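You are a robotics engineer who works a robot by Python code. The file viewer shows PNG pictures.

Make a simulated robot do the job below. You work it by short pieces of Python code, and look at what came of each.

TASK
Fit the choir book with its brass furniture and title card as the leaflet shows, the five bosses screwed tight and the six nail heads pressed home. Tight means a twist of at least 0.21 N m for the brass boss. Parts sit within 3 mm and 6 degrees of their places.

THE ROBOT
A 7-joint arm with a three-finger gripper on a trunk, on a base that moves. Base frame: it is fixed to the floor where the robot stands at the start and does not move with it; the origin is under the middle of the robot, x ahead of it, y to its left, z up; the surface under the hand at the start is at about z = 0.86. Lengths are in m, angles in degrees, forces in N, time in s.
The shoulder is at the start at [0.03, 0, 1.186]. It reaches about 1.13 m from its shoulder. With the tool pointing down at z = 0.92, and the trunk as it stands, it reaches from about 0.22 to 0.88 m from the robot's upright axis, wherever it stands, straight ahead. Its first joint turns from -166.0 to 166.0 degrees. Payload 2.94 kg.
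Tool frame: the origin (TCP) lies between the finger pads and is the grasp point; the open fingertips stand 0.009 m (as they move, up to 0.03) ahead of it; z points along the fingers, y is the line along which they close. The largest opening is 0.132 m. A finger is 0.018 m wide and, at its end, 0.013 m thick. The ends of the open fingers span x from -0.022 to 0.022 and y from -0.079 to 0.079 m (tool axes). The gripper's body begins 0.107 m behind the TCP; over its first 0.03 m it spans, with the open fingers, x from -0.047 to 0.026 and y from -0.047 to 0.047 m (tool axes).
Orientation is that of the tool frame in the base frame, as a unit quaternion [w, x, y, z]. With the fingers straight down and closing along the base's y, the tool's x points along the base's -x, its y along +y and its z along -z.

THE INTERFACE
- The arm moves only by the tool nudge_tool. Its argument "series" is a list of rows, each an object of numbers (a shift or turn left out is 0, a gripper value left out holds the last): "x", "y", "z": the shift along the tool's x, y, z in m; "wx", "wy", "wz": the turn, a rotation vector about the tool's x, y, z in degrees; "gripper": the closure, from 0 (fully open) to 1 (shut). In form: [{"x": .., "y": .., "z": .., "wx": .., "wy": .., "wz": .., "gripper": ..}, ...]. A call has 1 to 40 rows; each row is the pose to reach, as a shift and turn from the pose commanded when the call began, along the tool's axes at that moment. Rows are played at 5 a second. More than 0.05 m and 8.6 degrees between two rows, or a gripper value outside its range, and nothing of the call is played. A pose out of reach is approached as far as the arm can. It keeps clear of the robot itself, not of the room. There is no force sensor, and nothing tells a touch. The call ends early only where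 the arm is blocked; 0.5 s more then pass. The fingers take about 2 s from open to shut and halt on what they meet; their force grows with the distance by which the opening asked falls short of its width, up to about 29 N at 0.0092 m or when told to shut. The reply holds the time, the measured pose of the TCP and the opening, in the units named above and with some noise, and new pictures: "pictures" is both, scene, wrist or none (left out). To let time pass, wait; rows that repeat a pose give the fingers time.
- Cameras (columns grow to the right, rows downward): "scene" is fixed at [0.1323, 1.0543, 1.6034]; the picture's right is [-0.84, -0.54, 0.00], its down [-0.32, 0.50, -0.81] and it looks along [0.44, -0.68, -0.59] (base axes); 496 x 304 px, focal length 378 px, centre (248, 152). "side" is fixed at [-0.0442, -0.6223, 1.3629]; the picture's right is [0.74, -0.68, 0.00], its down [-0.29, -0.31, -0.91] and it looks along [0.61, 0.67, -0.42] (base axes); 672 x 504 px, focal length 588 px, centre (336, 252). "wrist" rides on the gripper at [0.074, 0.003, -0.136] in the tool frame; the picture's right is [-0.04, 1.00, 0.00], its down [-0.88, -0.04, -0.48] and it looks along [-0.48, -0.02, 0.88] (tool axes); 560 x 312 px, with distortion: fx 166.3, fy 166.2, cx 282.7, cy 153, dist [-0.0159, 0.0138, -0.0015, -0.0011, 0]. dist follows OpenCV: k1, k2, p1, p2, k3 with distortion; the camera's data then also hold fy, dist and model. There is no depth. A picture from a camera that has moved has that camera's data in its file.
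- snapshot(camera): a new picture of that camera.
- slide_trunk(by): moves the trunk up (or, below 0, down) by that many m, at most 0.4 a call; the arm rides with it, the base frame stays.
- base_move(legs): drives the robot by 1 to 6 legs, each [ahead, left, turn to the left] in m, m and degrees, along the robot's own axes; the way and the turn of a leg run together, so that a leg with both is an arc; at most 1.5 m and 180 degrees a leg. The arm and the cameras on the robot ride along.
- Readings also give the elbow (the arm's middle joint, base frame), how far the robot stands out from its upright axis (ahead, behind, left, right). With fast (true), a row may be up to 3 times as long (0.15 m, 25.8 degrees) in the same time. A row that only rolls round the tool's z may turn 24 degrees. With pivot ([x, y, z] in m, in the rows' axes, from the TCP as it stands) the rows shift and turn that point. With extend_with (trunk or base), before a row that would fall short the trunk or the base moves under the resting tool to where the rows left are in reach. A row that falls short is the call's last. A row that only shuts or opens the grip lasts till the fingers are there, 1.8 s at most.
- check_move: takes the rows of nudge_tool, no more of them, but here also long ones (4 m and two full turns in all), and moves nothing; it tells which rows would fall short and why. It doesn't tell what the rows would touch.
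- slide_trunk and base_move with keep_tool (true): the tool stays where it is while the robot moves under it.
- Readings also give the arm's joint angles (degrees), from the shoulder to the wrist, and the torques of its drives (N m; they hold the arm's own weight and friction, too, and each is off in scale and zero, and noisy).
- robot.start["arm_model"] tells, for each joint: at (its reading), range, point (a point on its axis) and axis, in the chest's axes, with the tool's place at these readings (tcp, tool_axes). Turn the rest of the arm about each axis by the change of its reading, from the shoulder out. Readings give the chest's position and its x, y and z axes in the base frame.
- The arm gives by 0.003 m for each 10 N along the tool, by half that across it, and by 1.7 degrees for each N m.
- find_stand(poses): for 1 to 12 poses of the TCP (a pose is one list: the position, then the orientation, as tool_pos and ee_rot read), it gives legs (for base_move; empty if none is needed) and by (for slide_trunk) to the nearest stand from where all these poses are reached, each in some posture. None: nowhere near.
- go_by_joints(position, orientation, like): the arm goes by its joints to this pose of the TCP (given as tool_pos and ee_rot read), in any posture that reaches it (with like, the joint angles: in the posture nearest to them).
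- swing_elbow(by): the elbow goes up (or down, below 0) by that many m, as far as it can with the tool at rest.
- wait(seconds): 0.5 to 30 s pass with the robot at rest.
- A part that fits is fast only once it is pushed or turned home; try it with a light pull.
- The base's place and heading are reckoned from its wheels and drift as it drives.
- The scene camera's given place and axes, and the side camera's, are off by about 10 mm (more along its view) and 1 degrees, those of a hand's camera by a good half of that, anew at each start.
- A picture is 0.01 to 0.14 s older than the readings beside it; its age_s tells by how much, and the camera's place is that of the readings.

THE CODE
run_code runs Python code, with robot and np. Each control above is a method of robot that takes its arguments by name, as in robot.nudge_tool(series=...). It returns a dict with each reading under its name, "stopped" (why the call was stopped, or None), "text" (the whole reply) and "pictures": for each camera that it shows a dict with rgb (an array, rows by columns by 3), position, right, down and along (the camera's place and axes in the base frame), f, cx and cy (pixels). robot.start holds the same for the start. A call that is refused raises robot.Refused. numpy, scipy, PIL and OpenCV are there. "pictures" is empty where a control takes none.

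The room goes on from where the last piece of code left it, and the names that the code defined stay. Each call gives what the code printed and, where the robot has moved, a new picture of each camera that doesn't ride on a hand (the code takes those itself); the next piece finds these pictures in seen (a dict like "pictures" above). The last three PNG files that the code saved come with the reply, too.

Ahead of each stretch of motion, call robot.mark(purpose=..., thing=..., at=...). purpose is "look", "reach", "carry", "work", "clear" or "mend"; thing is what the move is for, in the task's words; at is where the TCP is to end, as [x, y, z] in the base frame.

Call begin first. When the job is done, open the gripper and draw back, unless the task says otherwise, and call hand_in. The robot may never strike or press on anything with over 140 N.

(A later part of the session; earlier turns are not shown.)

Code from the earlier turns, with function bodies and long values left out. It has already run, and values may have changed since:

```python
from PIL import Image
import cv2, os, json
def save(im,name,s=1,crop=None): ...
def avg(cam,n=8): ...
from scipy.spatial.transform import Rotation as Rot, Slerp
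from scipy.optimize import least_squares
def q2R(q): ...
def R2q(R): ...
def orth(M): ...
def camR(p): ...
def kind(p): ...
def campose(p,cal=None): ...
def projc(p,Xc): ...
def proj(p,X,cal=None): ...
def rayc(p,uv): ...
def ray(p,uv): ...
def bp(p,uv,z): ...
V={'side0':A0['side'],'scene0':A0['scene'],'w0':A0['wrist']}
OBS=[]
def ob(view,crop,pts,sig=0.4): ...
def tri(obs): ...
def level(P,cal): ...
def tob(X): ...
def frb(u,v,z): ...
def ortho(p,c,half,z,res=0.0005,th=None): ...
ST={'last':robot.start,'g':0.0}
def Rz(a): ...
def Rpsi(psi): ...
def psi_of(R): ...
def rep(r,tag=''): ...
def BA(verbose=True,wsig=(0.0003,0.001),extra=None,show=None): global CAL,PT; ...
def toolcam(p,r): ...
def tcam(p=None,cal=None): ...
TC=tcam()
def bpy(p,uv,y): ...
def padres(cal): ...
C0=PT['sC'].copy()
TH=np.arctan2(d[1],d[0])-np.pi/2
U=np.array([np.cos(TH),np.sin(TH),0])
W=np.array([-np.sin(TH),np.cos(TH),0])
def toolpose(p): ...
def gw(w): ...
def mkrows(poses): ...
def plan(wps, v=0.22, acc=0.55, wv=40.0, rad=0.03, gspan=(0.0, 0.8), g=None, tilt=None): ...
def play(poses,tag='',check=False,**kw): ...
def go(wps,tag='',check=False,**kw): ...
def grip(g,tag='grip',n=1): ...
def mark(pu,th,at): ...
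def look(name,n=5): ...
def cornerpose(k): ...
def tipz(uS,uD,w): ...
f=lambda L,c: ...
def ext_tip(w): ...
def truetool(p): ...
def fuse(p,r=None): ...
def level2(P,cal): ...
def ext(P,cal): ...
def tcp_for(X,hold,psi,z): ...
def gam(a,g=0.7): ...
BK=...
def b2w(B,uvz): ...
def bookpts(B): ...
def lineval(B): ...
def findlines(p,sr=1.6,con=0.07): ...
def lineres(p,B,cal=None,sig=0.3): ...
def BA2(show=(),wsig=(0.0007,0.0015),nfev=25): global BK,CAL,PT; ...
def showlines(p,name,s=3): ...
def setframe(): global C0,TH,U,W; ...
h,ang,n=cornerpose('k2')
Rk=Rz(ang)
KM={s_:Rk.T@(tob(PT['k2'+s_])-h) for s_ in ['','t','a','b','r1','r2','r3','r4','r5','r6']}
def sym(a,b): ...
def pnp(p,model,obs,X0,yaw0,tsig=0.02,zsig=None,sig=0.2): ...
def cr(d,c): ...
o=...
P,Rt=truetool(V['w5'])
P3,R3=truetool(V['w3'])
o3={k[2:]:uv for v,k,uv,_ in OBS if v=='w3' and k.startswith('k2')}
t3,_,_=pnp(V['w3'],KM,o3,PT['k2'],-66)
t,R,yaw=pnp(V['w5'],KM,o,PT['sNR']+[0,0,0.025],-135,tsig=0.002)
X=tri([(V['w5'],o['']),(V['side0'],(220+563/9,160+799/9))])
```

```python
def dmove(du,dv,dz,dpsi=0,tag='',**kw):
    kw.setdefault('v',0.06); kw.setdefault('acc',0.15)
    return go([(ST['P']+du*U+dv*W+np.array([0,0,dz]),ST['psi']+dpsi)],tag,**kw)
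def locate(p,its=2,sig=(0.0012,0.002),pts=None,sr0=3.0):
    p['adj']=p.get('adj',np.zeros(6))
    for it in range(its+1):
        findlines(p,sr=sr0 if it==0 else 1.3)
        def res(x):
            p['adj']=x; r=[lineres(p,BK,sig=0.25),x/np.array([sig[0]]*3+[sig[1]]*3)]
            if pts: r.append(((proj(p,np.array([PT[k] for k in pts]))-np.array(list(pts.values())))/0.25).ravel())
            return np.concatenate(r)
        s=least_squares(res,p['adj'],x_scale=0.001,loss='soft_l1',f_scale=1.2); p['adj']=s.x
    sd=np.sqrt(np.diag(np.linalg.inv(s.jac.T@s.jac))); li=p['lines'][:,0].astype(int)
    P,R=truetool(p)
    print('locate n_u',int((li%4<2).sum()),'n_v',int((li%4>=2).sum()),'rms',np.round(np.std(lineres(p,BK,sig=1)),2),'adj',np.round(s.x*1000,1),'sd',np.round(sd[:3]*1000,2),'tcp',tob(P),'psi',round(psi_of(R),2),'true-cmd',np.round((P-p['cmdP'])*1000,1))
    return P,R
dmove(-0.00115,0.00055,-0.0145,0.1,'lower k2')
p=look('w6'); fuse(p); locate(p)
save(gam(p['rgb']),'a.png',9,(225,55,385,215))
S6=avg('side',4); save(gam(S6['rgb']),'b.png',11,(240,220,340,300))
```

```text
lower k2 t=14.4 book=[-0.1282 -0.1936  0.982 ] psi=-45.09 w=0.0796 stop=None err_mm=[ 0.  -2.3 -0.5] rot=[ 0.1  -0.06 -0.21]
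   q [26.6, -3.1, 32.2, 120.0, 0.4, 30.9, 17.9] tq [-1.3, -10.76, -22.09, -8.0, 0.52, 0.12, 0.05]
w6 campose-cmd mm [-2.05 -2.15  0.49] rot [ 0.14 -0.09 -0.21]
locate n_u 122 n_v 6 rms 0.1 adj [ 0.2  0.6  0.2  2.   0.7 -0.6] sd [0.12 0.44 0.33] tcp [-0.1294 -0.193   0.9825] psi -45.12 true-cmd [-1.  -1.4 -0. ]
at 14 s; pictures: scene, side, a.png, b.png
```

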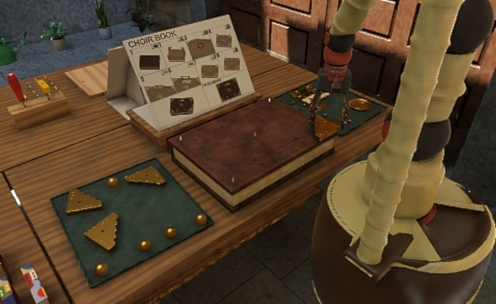

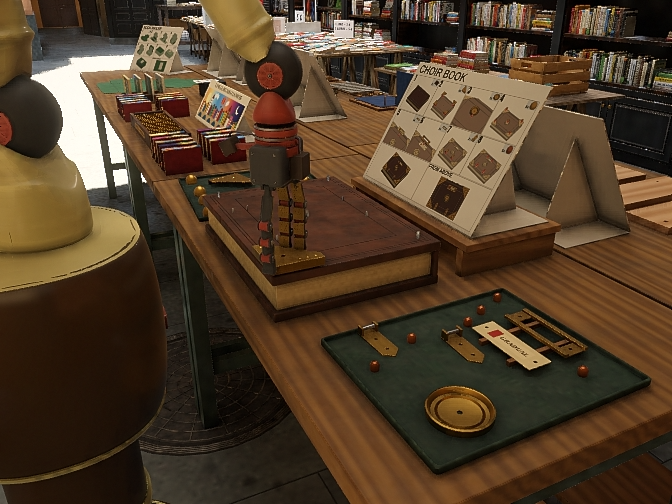

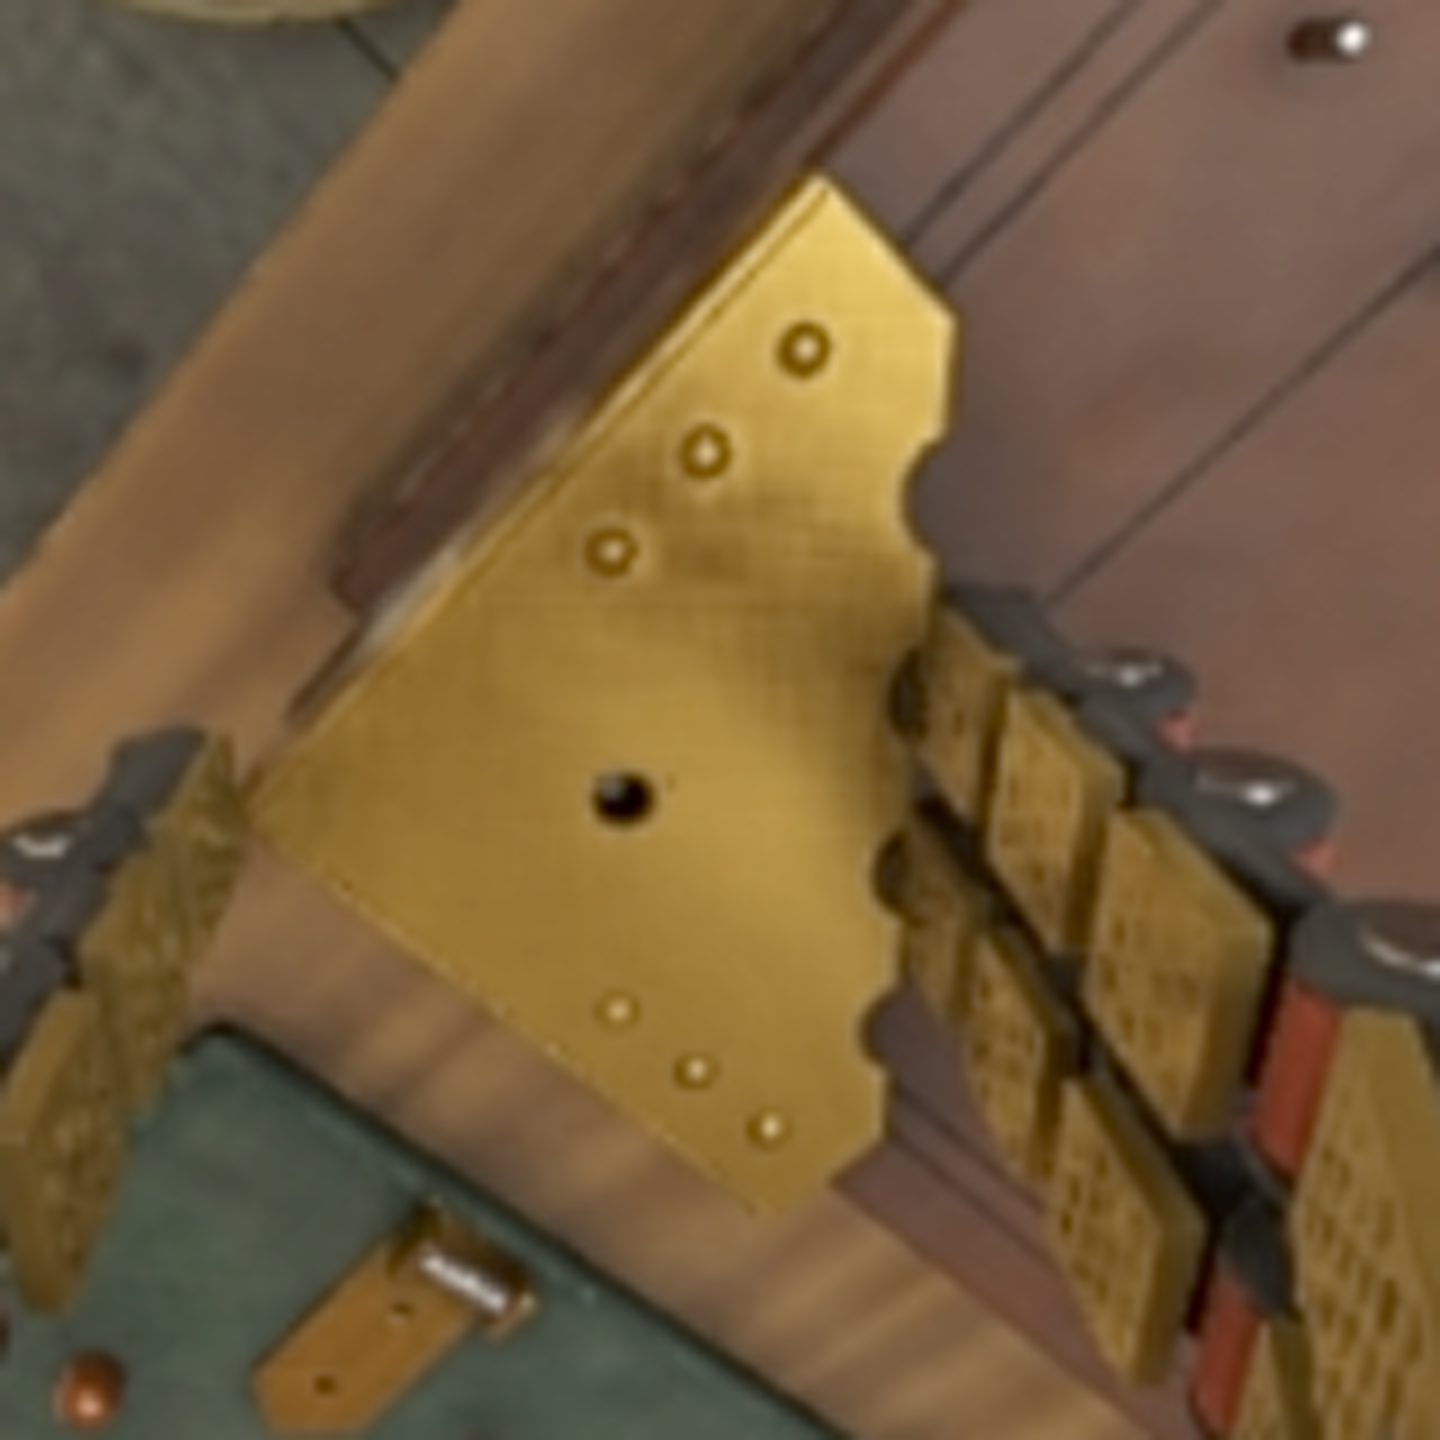

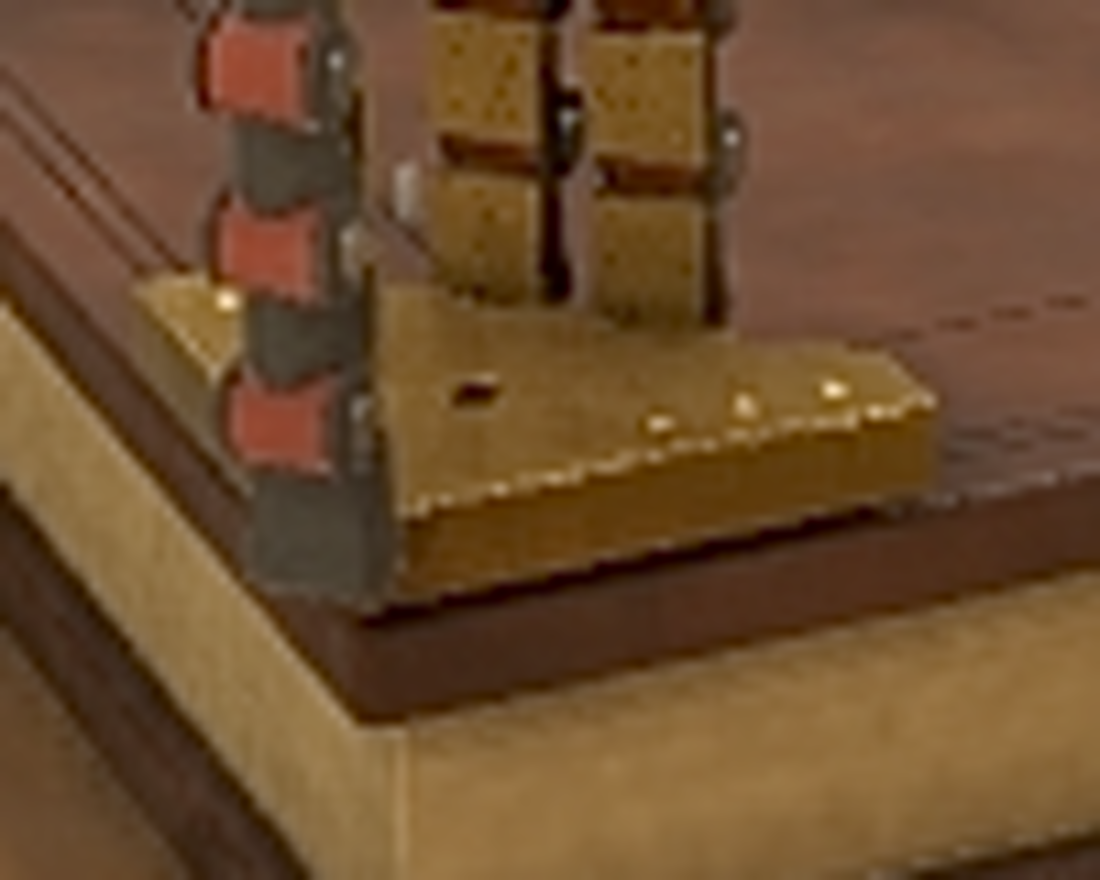

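```python
def bpt(uv,z):
    t,d=ray(TC,uv); return t+d*(z-t[2])/d[2]
hk=bpt((225+623/9,55+799/9),0.022); print(hk*1000)
locate(V['w6'],pts={'pRN':(225+1329/9,55+40/9)})
P,R=truetool(V['w6']); X=P+R@hk; print((tob(X)-tob(PT['sNR']))*1000)
top=PT['sNR']+[0,0,BK['hs']/2]; print('stud top px',(proj(V['w6'],top)-[225,55])*9)
X2=tri([(V['w6'],(225+623/9,55+799/9)),(V['side0'],(240+476/11,220+393/11))]); print((tob(X2)-tob(PT['sNR']))*1000,proj(V['side0'],X2),(240+476/11,220+393/11))
```

```text
[-0.9357  6.2438 22.    ]
locate n_u 123 n_v 7 rms 0.1 adj [ 0.2  0.6  0.1  2.   0.6 -0.6] sd [0.1  0.38 0.29] tcp [-0.1294 -0.193   0.9825] psi -45.12 true-cmd [-1.  -1.4 -0. ]
[ 1.3917  1.3014 10.7817]
stud top px [604.4398 784.0984]
[ 1.6249  1.2909 11.0173] [283.1053 255.8156] (283.27272727272725, 255.72727272727272)
at 14 s; pictures: none, as the robot has not moved
```

```python
P1=ST['P']-0.0014*U-0.0012*W
go([(P1+[0,0,-0.001],ST['psi']),(P1+[0,0,-0.011],ST['psi'])],'set k2',v=0.015,acc=0.05,rad=0.001)
p=look('w7'); fuse(p); P,R=locate(p); print((tob(P+R@hk)-tob(PT['sNR']))*1000)
save(gam(p['rgb']),'a.png',7,(225,55,385,215))
S6=avg('side',4); save(gam(S6['rgb']),'b.png',9,(240,220,340,300))
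```

```text
set k2 t=15.8 book=[-0.1319 -0.1954  0.9719] psi=-45.09 w=0.0796 stop=None err_mm=[-2.4 -2.2  0.4] rot=[ 0.26 -0.02 -0.21]
   q [27.0, -2.2, 32.9, 119.7, 0.5, 29.5, 17.4] tq [-1.46, -11.46, -22.83, -8.76, 0.48, 0.12, 0.08]
w7 campose-cmd mm [-0.3  -2.64  1.09] rot [ 0.26  0.01 -0.23]
Traceback (most recent call last):
  File "code27", line 4, in <module>
    p=look('w7'); fuse(p); P,R=locate(p); print((tob(P+R@hk)-tob(PT['sNR']))*1000)
                               ~~~~~~^^^
  File "code25", line 8, in locate
    findlines(p,sr=sr0 if it==0 else 1.3)
    ~~~~~~~~~^^^^^^^^^^^^^^^^^^^^^^^^^^^^
  File "code21", line 46, in findlines
    dj=0.5*(D[j-1]-D[j+1])/(D[j-1]-2*D[j]+D[j+1]-1e-12)
                   ~^^^^^
IndexError: index 51 is out of bounds for axis 0 with size 51
at 16 s; pictures: scene, side
```

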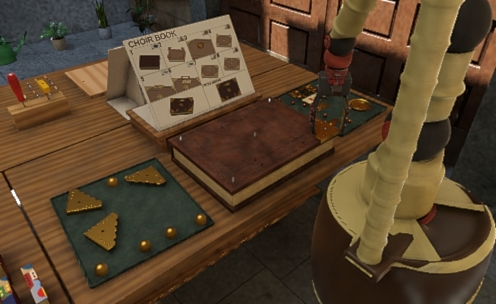

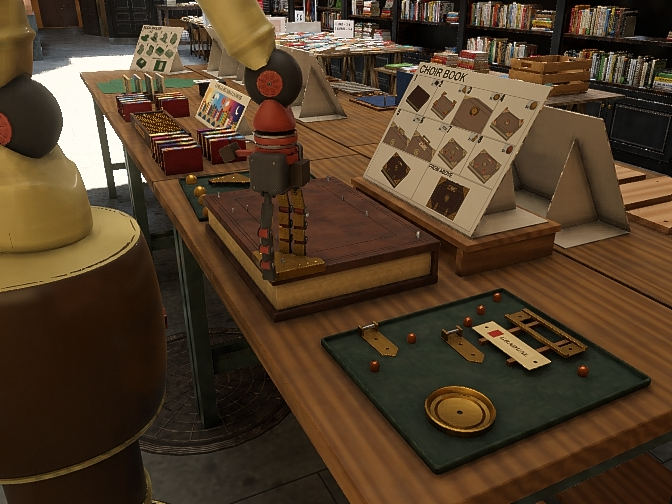

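```python
locate.__defaults__=(2,(0.0012,0.002),None,2.45)
p=V['w7']; P,R=locate(p); print((tob(P+R@hk)-tob(PT['sNR']))*1000)
S6=avg('side',4)
def pair(name,*ims):
    h=max(i.shape[0] for i in ims); Image.fromarray(np.hstack([np.pad(i,((0,h-i.shape[0]),(0,0),(0,0))) for i in ims])).save(name)
def crop(p,c,s,g=0.7):
    x0,y0,x1,y1=c; return cv2.resize(gam(p['rgb'][y0:y1,x0:x1],g),None,fx=s,fy=s,interpolation=cv2.INTER_CUBIC)
pair('a.png',crop(p,(235,65,355,200),6),crop(S6,(240,220,340,300),9))
```

```text
locate n_u 128 n_v 11 rms 0.11 adj [ 0.2 -0.   0.4  1.  -0.4  0.3] sd [0.1  0.37 0.29] tcp [-0.1306 -0.1951  0.9726] psi -45.08 true-cmd [-1.1 -2.3  1.1]
[ 0.1245 -0.7891  0.9546]
at 16 s; pictures: a.png
```

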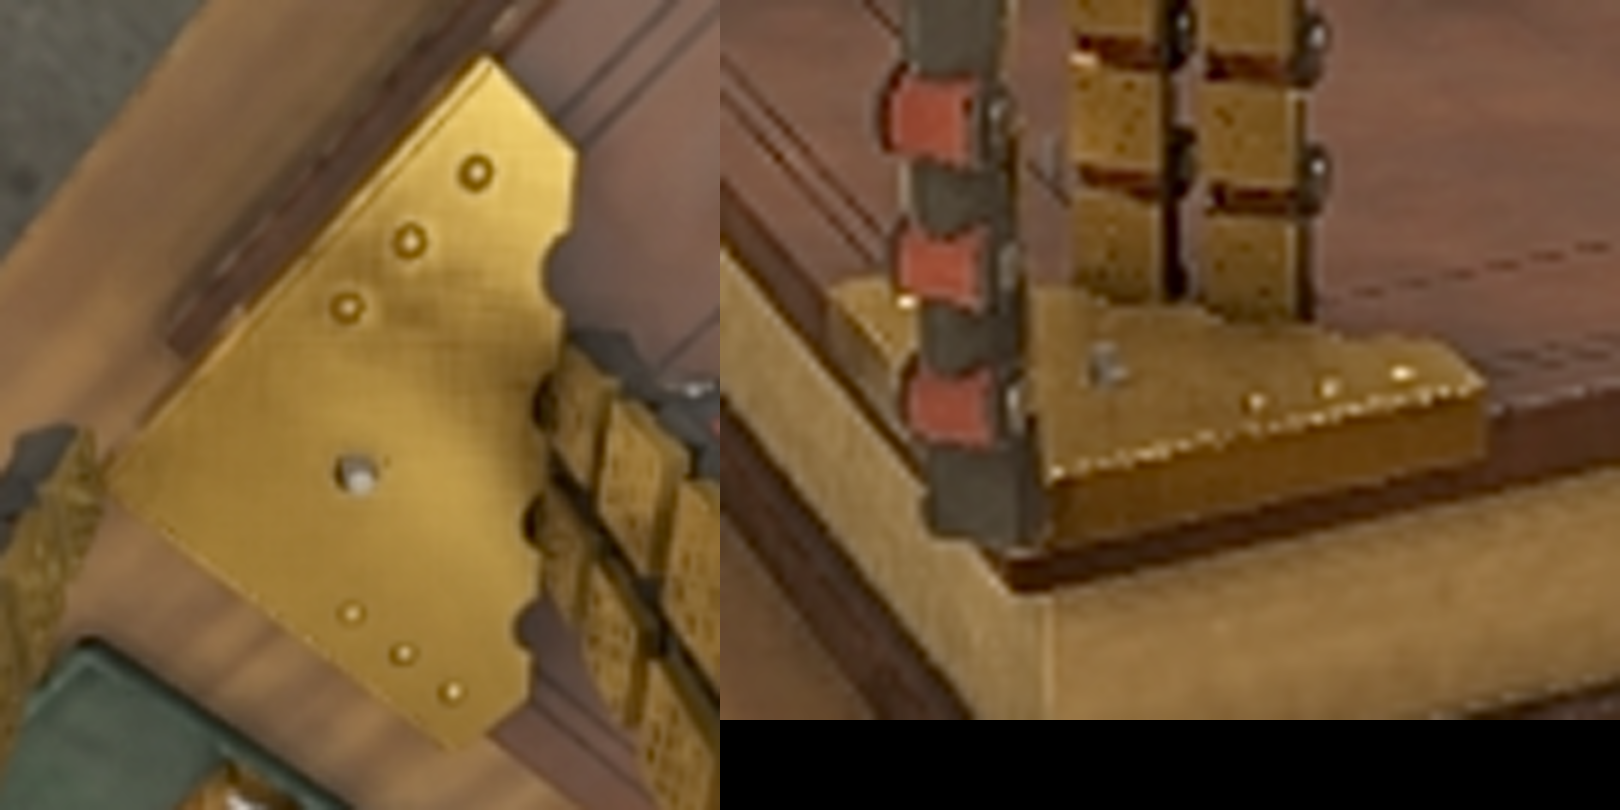

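```python
play([(ST['P']+[0,0.0003,-0.0014],ST['R'],ST['g'],0)],'down')
h,ang,n=cornerpose('k1'); print(h,ang)
mark('clear','brass corner piece',ST['P']+[0,0,0.04])
grip(gw(0.094),'open')
p=look('w8'); fuse(p); locate(p); S8=avg('side',4)
pair('a.png',crop(p,(235,65,355,200),6),crop(S8,(240,220,340,300),9))
```

```text
down t=16.1 book=[-0.1312 -0.1959  0.9712] psi=-45.09 w=0.0796 stop=None err_mm=[-1.9 -3.2  1.1] rot=[ 0.14 -0.22 -0.21]
   q [27.1, -2.4, 33.0, 119.9, 0.7, 29.2, 17.1] tq [-1.43, -10.59, -21.0, -7.72, 0.25, 0.27, 0.13]
[0.1277 0.3231 0.8778] -48.40940881209089
open t=17.1 book=[-0.1308 -0.1953  0.9698] psi=-44.68 w=0.0938 stop=None err_mm=[-1.3 -2.8 -0.3] rot=[-0.2   0.12  0.2 ]
   q [26.8, -2.2, 33.1, 119.8, -0.1, 29.1, 17.7] tq [-1.61, -10.96, -21.94, -7.69, 0.37, 0.1, 0.11]
w8 campose-cmd mm [-1.04 -2.4   0.6 ] rot [0.04 0.09 0.25]
locate n_u 127 n_v 22 rms 0.09 adj [-0.2  0.8  0.1  1.6  0.  -0.1] sd [0.1  0.39 0.3 ] tcp [-0.1312 -0.1943  0.9703] psi -44.66 true-cmd [-1.4 -1.6  0.2]
at 17 s; pictures: scene, side, a.png
```

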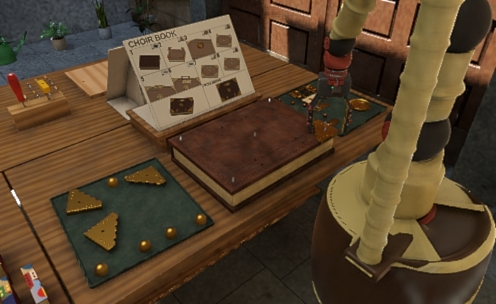

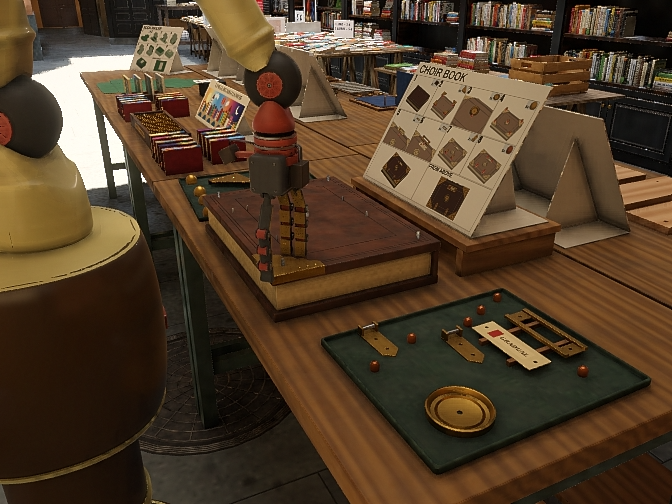

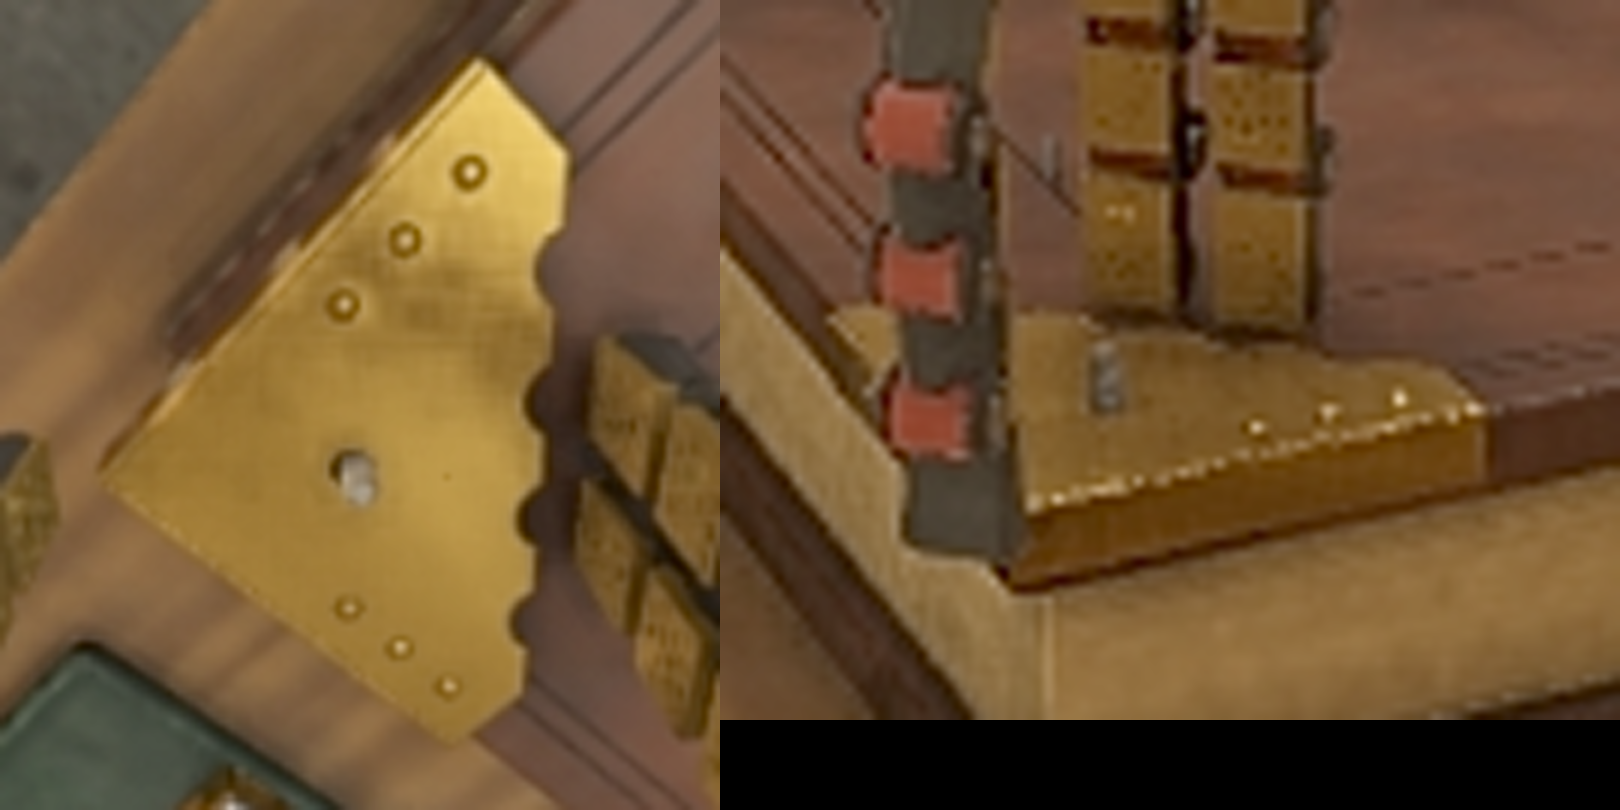

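```python
OFF=np.array([-0.0018,-0.0015,-0.0003])
def patch(p,c,ex,ey,half,res):
    s_=np.arange(-half,half+1e-9,res); X=c+s_[:,None,None]*ex+s_[None,:,None]*ey
    uv=(proj(p,X)-0.5).astype(np.float32)
    return cv2.remap(p['rgb'],uv[...,0],uv[...,1],cv2.INTER_CUBIC).astype(float),X
def darkblob(p,c,r,sr=0.004,mode='dark'):
    res=0.0002; im,X=patch(p,c,U,W,sr+2.2*r,res); G=np.log(im.sum(2)+20); n=int(round(1.7*r/res))
    yy,xx=np.mgrid[-n:n+1,-n:n+1]*res; rr=np.hypot(xx,yy)
    inn=np.clip((r-rr)/0.0008+0.5,0,1); out=np.clip((rr-r)/0.0008+0.5,0,1)*(rr<1.7*r)
    if mode=='dark': F=G
    else:
        from scipy.ndimage import median_filter
        bgs=cv2.resize(median_filter(G[::4,::4],13),G.shape[::-1]); F=-np.abs(G-bgs)
    Sx=cv2.filter2D(F,-1,out/out.sum()-inn/inn.sum()); m=G.shape[0]//2; k=int(sr/res)
    sub=Sx[m-k:m+k+1,m-k:m+k+1]; i,j=np.unravel_index(np.argmax(sub),sub.shape)
    wgt=np.clip(sub-0.85*sub.max(),0,None); ii,jj=np.mgrid[:2*k+1,:2*k+1]; wgt*=np.hypot(ii-i,jj-j)<r/res
    Xc=(X[m-k:m+k+1,m-k:m+k+1]*wgt[...,None]).sum((0,1))/wgt.sum()
    return proj(p,Xc),sub.max()
def fitcorner(p,h,yaw,skip=(),zsig=0.001,tsig=0.003,sr=0.005):
    uv,sc=darkblob(p,h,0.0036,sr); h=bp(p,uv,h[2]); R=Rz(yaw+np.degrees(TH))
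    for it in range(2):
        o={'':darkblob(p,h,0.0036,0.002)[0]}; scs=[]
        for k in ['r1','r2','r3','r4','r5','r6']:
            if k in skip: continue
            uv,sc=darkblob(p,h+R@KM[k],0.0028,0.003 if it==0 else 0.0015,'ring'); scs.append(round(float(sc),2))
            if sc>0.02: o[k]=uv
        h,R,yaw=pnp(p,KM,o,h,yaw,tsig=tsig,zsig=zsig)
    p['o']=o; print('scores',scs); return h,R,yaw
def draw(p,c,s,pts=(),polys=(),g=0.7):
    a=crop(p,c,s,g).copy()
    for uv in pts: cv2.drawMarker(a,(int(round((uv[0]-c[0])*s-0.5)),int(round((uv[1]-c[1])*s-0.5))),(0,255,255),cv2.MARKER_CROSS,7,1)
    for X in polys: cv2.polylines(a,[np.int32(((proj(p,X)-c[:2])*s-0.5)*16)],False,(0,255,0),1,cv2.LINE_AA,4)
    return a
for v,hh,yw in [('w3',PT['k2'],-66.2),('w6',frb(-0.1243,-0.1892,0.9605),-135),('w8',frb(-0.1257,-0.1905,0.9452),-135)]:
    t,R,yaw=fitcorner(V[v],hh,yw,zsig=0.003); P,Rt=truetool(V[v]); print(v,Rt.T@(t-P)*1000)
h,ang,n=cornerpose('k1'); ang=-46.5; n=np.array([np.cos(np.radians(ang)),np.sin(np.radians(ang))]); c=h[:2]+n*0.0062
tg=frb(c[0],c[1],0.935)-OFF
mark('reach','brass corner piece',tg-[0,0,0.035])
up=ST['P'].copy(); up[2]=1.025; ov=tg.copy(); ov[2]=1.025
go([(up,ST['psi']),(ov,ang+90),(tg,ang+90)],'hover k1',rad=0.05)
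p=look('w9'); fuse(p); locate(p)
t,R,yaw=fitcorner(p,PT['k1'],ang)
pair('a.png',draw(p,(190,40,400,220),5,p['o'].values()))
```

```text
pnp [-0.0155  0.3344  0.8781] yaw -66.13 tilt [-0.   -0.04] rms px 0.09
pnp [-0.0155  0.3344  0.8781] yaw -66.13 tilt [-0.   -0.04] rms px 0.09
scores [0.58, 0.49, 0.38, 0.39, 0.36, 0.27]
w3 [-1.0585  5.8608 21.2672]
pnp [-0.1244 -0.1893  0.9607] yaw -135.24 tilt [0.   0.02] rms px 0.21
pnp [-0.1244 -0.1892  0.9607] yaw -135.24 tilt [0.01 0.02] rms px 0.22
scores [0.5, 0.23, 0.18, 0.12, 0.18, 0.19]
w6 [-0.9421  6.1234 21.7675]
pnp [-0.1266 -0.1911  0.946 ] yaw -134.76 tilt [ 0.   -0.01] rms px 0.59
pnp [-0.1266 -0.1911  0.9463] yaw -134.66 tilt [ 0.   -0.01] rms px 0.43
scores [0.45, 0.21, 0.19, 0.17, 0.16, 0.14]
w8 [-1.0761  5.5407 23.9495]
hover k1 t=21.9 book=[0.1304 0.3207 0.9363] psi=43.44 w=0.0938 stop=None err_mm=[-2.7  1.   1. ] rot=[ 0.    0.   -0.06]
   q [-29.8, 36.9, 21.1, 72.8, 0.1, 48.8, -14.0] tq [-0.9, -22.99, -30.62, -12.11, 0.35, 0.24, 0.09]
w9 campose-cmd mm [-2.84  0.72  2.26] rot [ 0.05 -0.02 -0.03]
locate n_u 52 n_v 17 rms 0.17 adj [ 0.   0.8 -0.1  0.1  0.3  0.7] sd [0.38 0.49 0.72] tcp [0.13   0.3214 0.9368] psi 43.5 true-cmd [-2.8  1.8  1.5]
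pnp [0.1279 0.323  0.8778] yaw -48.09 tilt [-0.   -0.01] rms px 0.05
pnp [0.1279 0.323  0.8778] yaw -48.09 tilt [-0.01 -0.  ] rms px 0.04
scores [0.59, 0.54, 0.54, 0.44, 0.38, 0.41]
at 22 s; pictures: scene, side, a.png
```

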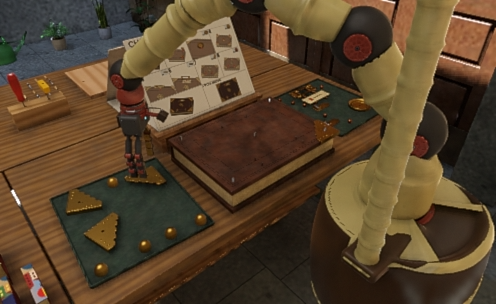

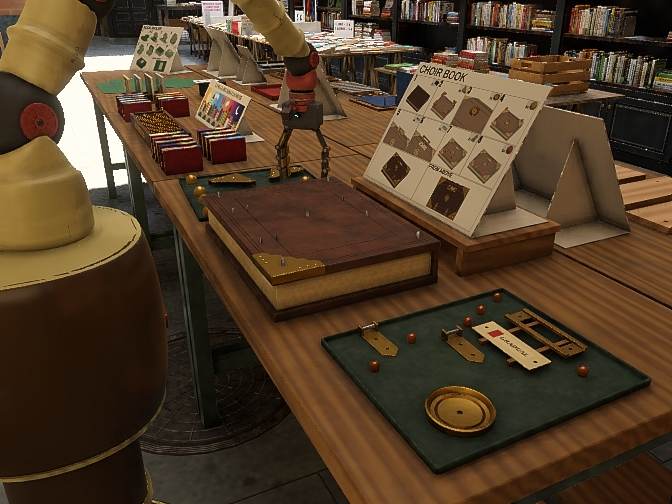

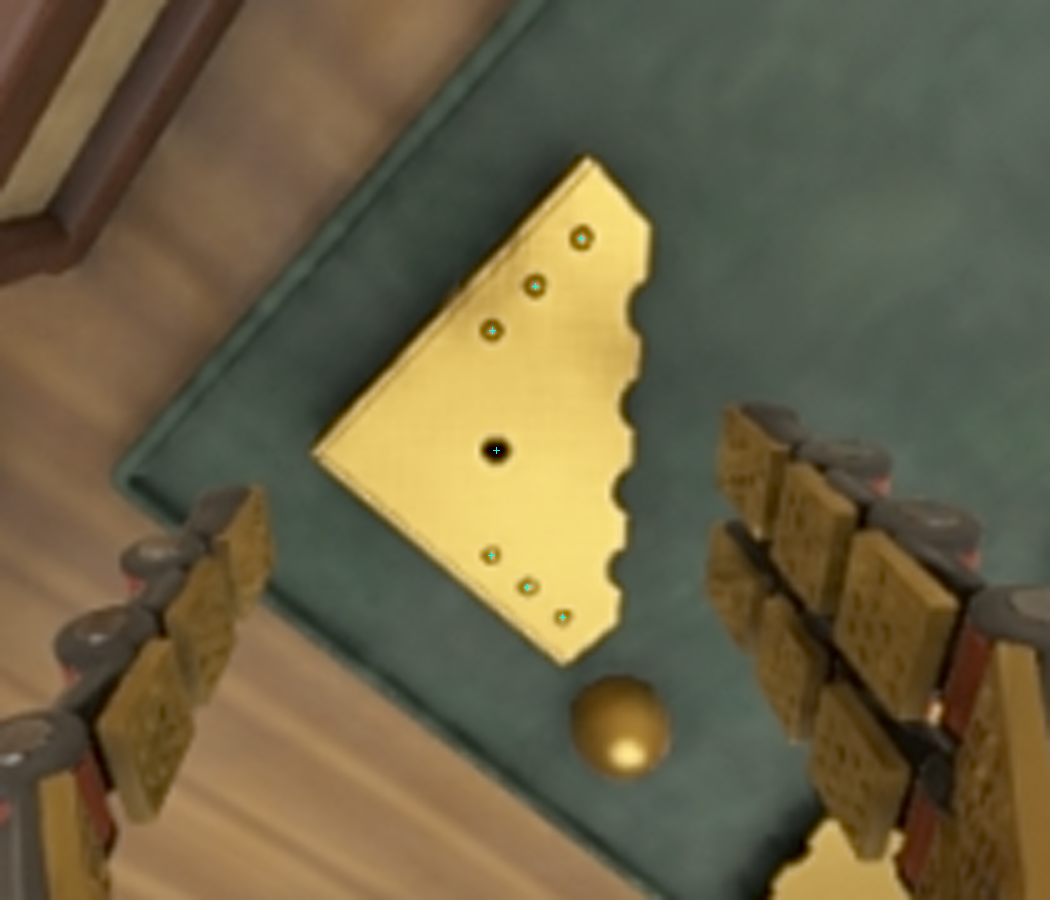

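```python
def pickcorner(t,yaw,two,off,name):
    n=np.array([np.cos(np.radians(yaw)),np.sin(np.radians(yaw))]); c=tob(t)[:2]+n*(0.0042 if two else 0.0062)
    psi=yaw-90 if two else yaw+90
    tg=frb(c[0],c[1],t[2]+(0.0222 if two else 0.0218))-off
    go([(tg,psi)],'down',v=0.08,acc=0.2)
    grip(gw(0.068 if two else 0.072),'close')
    p=look(name); fuse(p); locate(p)
    t,R,yaw=fitcorner(p,t,yaw,zsig=0.001); P,Rt=truetool(p); hk=Rt.T@(t-P); print('hole in tool',hk*1000,'rel yaw',yaw-psi_of(Rt))
    return hk,yaw-psi_of(Rt)
hk,ry=pickcorner(t,yaw,False,np.array([-0.0026,0.0008,0.0003]),'w10')
p=V['w10']; pair('a.png',draw(p,(190,40,400,220),5,p['o'].values()))
```

```text
down t=23.2 book=[0.1326 0.3177 0.8993] psi=41.67 w=0.0938 stop=None err_mm=[-2.4  0.   0. ] rot=[ 0.09  0.14 -0.25]
   q [-29.4, 39.6, 22.2, 71.9, 0.2, 46.0, -12.7] tq [-1.09, -23.5, -29.9, -11.03, 0.56, 0.05, 0.08]
close t=24.8 book=[0.1321 0.3169 0.9003] psi=41.67 w=0.0796 stop=None err_mm=[-3.1 -0.6  1. ] rot=[ 0.09  0.14 -0.25]
   q [-29.4, 39.6, 22.2, 71.8, 0.2, 46.1, -12.8] tq [-1.46, -23.66, -29.97, -10.96, 0.55, 0.03, 0.0]
w10 campose-cmd mm [-1.86  0.05  1.56] rot [ 0.08  0.08 -0.25]
locate n_u 40 n_v 8 rms 0.14 adj [ 0.2 -0.2 -0.1 -2.4  0.3  3.9] sd [0.4  0.47 0.62] tcp [0.1326 0.3172 0.9004] psi 41.89 true-cmd [-2.5 -0.5  1.1]
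pnp [0.1278 0.3212 0.8778] yaw -48.14 tilt [ 0.01 -0.04] rms px 0.09
pnp [0.1278 0.3212 0.8778] yaw -48.14 tilt [ 0.01 -0.04] rms px 0.09
scores [0.64, 0.53, 0.38, 0.52, 0.37, 0.32]
hole in tool [ 0.8048  6.1847 22.5844] rel yaw -90.030961692397
at 25 s; pictures: scene, side, a.png
```

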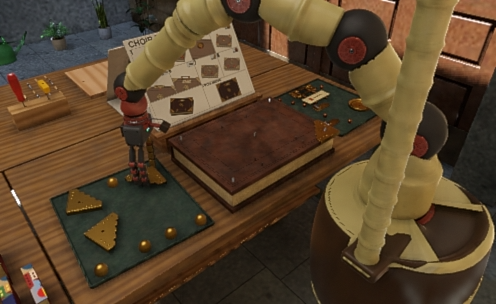

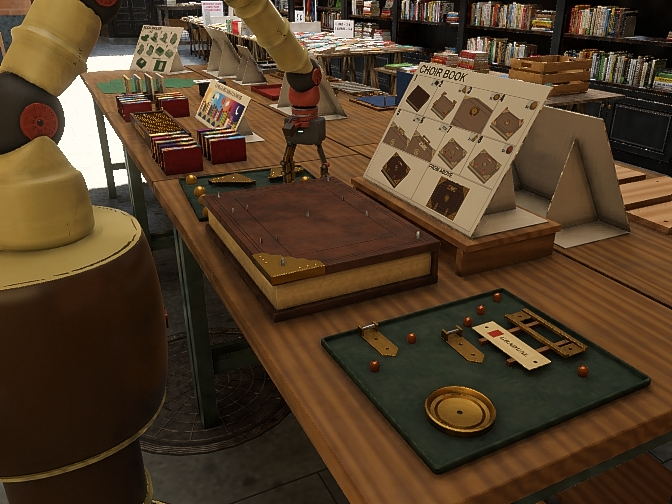

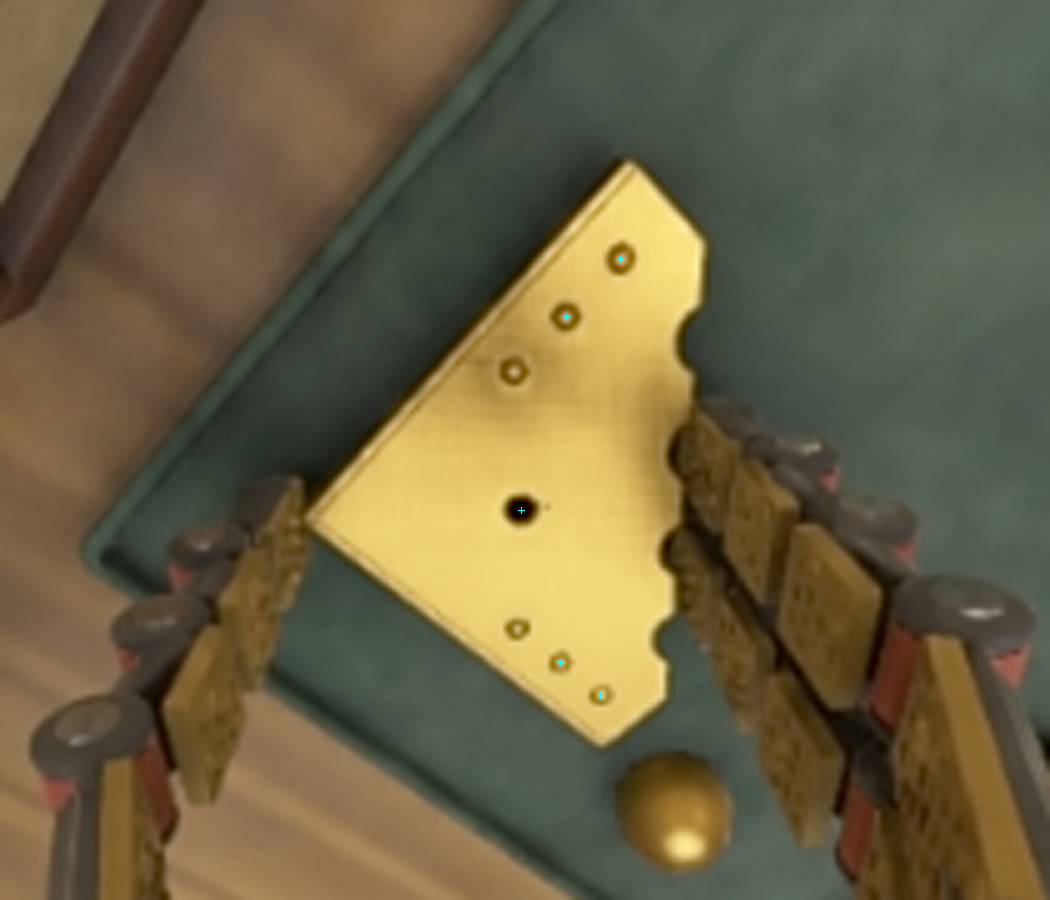

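```python
print('riser FL corner',tob(tri([(V['side0'],(170+905/5,150+146/5)),(V['w1'],(899/3,545/3)),(V['scene0'],(378/3,333/3))])))
print('riser front right',tob(tri([(V['side0'],(350+585/5,50+985/5)),(V['w1'],(422/3,567/3))])))
print('leaflet low right',tob(tri([(V['side0'],(350+608/5,50+935/5)),(V['w1'],(445/3,588/3))])),'top left',tob(tri([(V['side0'],(350+350/5,50+62/5)),(V['scene0'],(369/3,122/3))])))
def carrycorner(stud,hk,psi,off,name,yaw):
    tg=tcp_for(PT[stud],hk,psi,BK['z']+BK['hs']+0.0055+hk[2])-off
    mark('carry','brass corner piece',tg-[0,0,0.012])
    up=ST['P'].copy(); up[2]=1.03; ov=tg.copy(); ov[2]=1.03
    go([(up,ST['psi']),(ov,psi),(tg,psi)],'carry',rad=0.04,v=0.2,acc=0.3)
    return checkcorner(stud,hk,name,yaw)
def checkcorner(stud,hk,name,yaw):
    p=look(name); fuse(p); P,Rt=locate(p)
    t,R,yw=fitcorner(p,P+Rt@hk,yaw,zsig=0.0007); print('hole in tool',Rt.T@(t-P)*1000)
    e=tob(t)-tob(PT[stud]); print('hole-stud',e*1000,'yaw err',yw-yaw)
    pair('a.png',draw(p,(190,40,400,220),5,list(p['o'].values())+[proj(p,PT[stud]+[0,0,BK['hs']/2])]),crop(p,(0,0,560,312),1))
    return e,yw-yaw
e,dy=carrycorner('sFR',hk,-45-ry,np.array([-0.002,-0.0018,0.0]),'w11',-45)
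```

```text
riser FL corner [0.2433 0.2552 0.9531]
riser front right [ 0.2163 -0.2299  0.9262]
leaflet low right [ 0.2385 -0.2121  0.934 ] top left [0.3864 0.2097 1.1942]
carry t=29.6 book=[ 0.1407 -0.1964  0.9841] psi=45.20 w=0.0796 stop=None err_mm=[-1.9 -4.  -0.2] rot=[0.08 0.14 0.16]
   q [15.7, 26.8, 22.0, 83.1, 0.2, 48.0, -61.2] tq [-1.24, -22.09, -26.7, -13.83, 0.47, 0.31, 0.08]
w11 campose-cmd mm [-2.99 -2.2   1.76] rot [0.17 0.1  0.06]
locate n_u 15 n_v 121 rms 0.08 adj [ 1.2 -1.6  0.4  0.3  0.   0.1] sd [0.39 0.1  0.31] tcp [ 0.1415 -0.1968  0.9855] psi 45.15 true-cmd [-1.2 -4.7  1.1]
pnp [ 0.1365 -0.1929  0.9629] yaw -44.9 tilt [ 0.01 -0.03] rms px 0.08
pnp [ 0.1365 -0.1929  0.9629] yaw -44.9 tilt [ 0.01 -0.03] rms px 0.08
scores [0.42, 0.29, 0.37, 0.49, 0.38, 0.32]
hole in tool [ 0.7857  6.1546 22.5278]
hole-stud [ 1.557  -2.474  13.2526] yaw err 0.10245956216985519
at 30 s; pictures: scene, side, a.png
```

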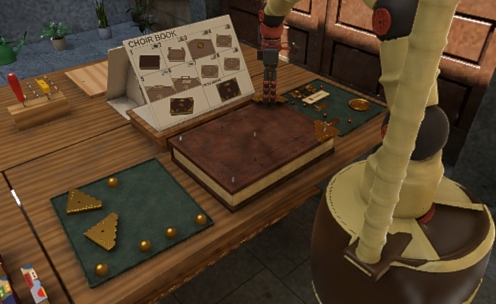

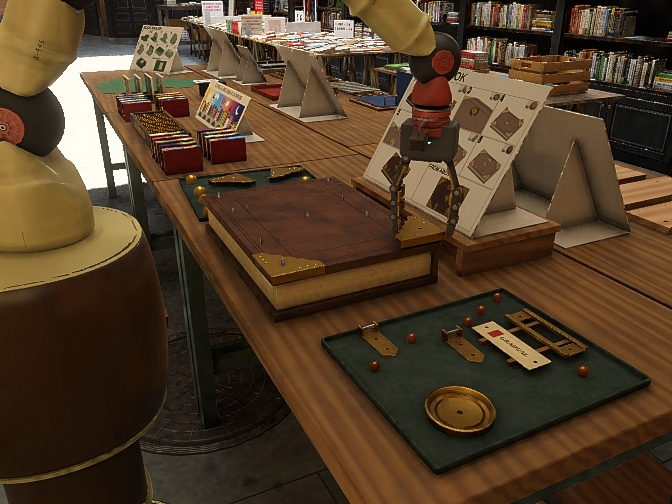

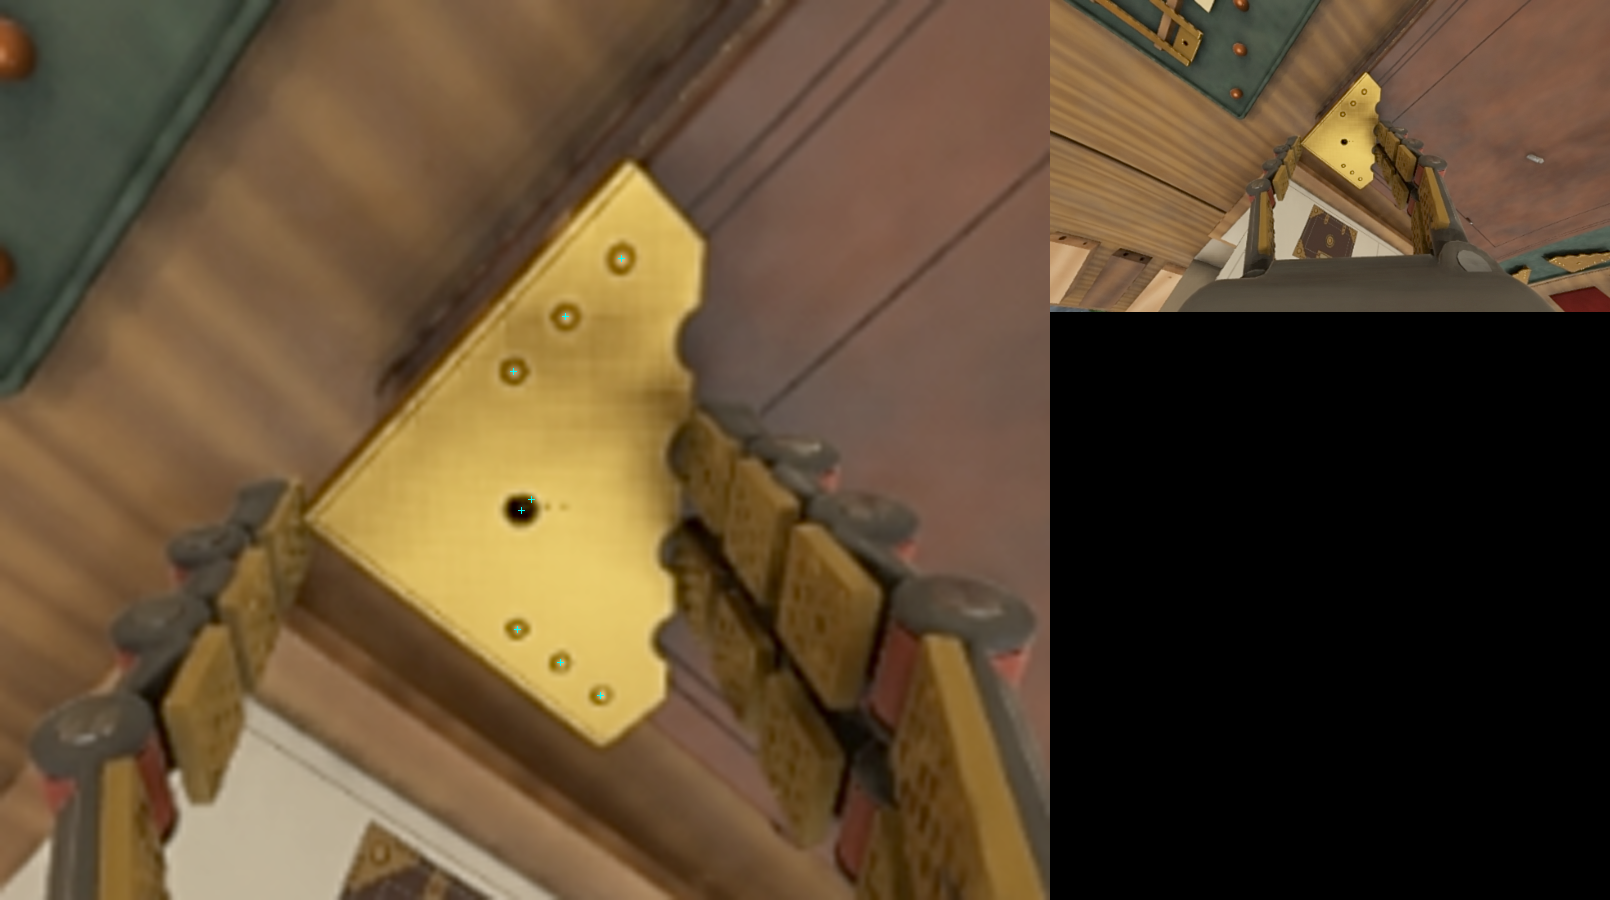

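```python
def creep(du,dv,dz,n=5,dpsi=0,tag='creep',lat=0.6):
    ps=[]
    for i in range(1,n+1):
        f=i/n; fl=min(1,f/lat); fl=fl*fl*(3-2*fl)
        ps.append((ST['P']+(du*U+dv*W)*fl+np.array([0,0,dz*f]),Rz(dpsi*fl)@ST['R'],ST['g'],-dpsi*fl))
    return play(ps,tag)
creep(-0.0006,0.0008,-0.003,5,-0.05)
e,dy=checkcorner('sFR',hk,'w12',-45)
```

```text
creep t=31.2 book=[ 0.1392 -0.1949  0.9809] psi=45.20 w=0.0796 stop=None err_mm=[-2.5 -3.2 -0.4] rot=[0.08 0.14 0.21]
   q [15.5, 26.8, 22.1, 83.4, 0.2, 47.6, -61.0] tq [-1.82, -21.21, -29.71, -12.0, 0.3, 0.13, 0.13]
w12 campose-cmd mm [-0.92  0.17  0.64] rot [0.11 0.09 0.08]
locate n_u 17 n_v 119 rms 0.11 adj [ 0.4 -1.7  1.3  1.4  0.5 -0.1] sd [0.38 0.1  0.31] tcp [ 0.1403 -0.1945  0.9828] psi 45.12 true-cmd [-1.4 -3.1  1.4]
pnp [ 0.1354 -0.1907  0.9603] yaw -44.88 tilt [-0.   -0.02] rms px 0.12
pnp [ 0.1353 -0.1907  0.9604] yaw -44.88 tilt [-0.   -0.02] rms px 0.11
scores [0.33, 0.24, 0.38, 0.49, 0.39, 0.33]
hole in tool [ 0.7752  6.1185 22.4011]
hole-stud [ 0.3896 -0.2066 10.695 ] yaw err 0.11628713078945196
at 31 s; pictures: scene, side, a.png
```

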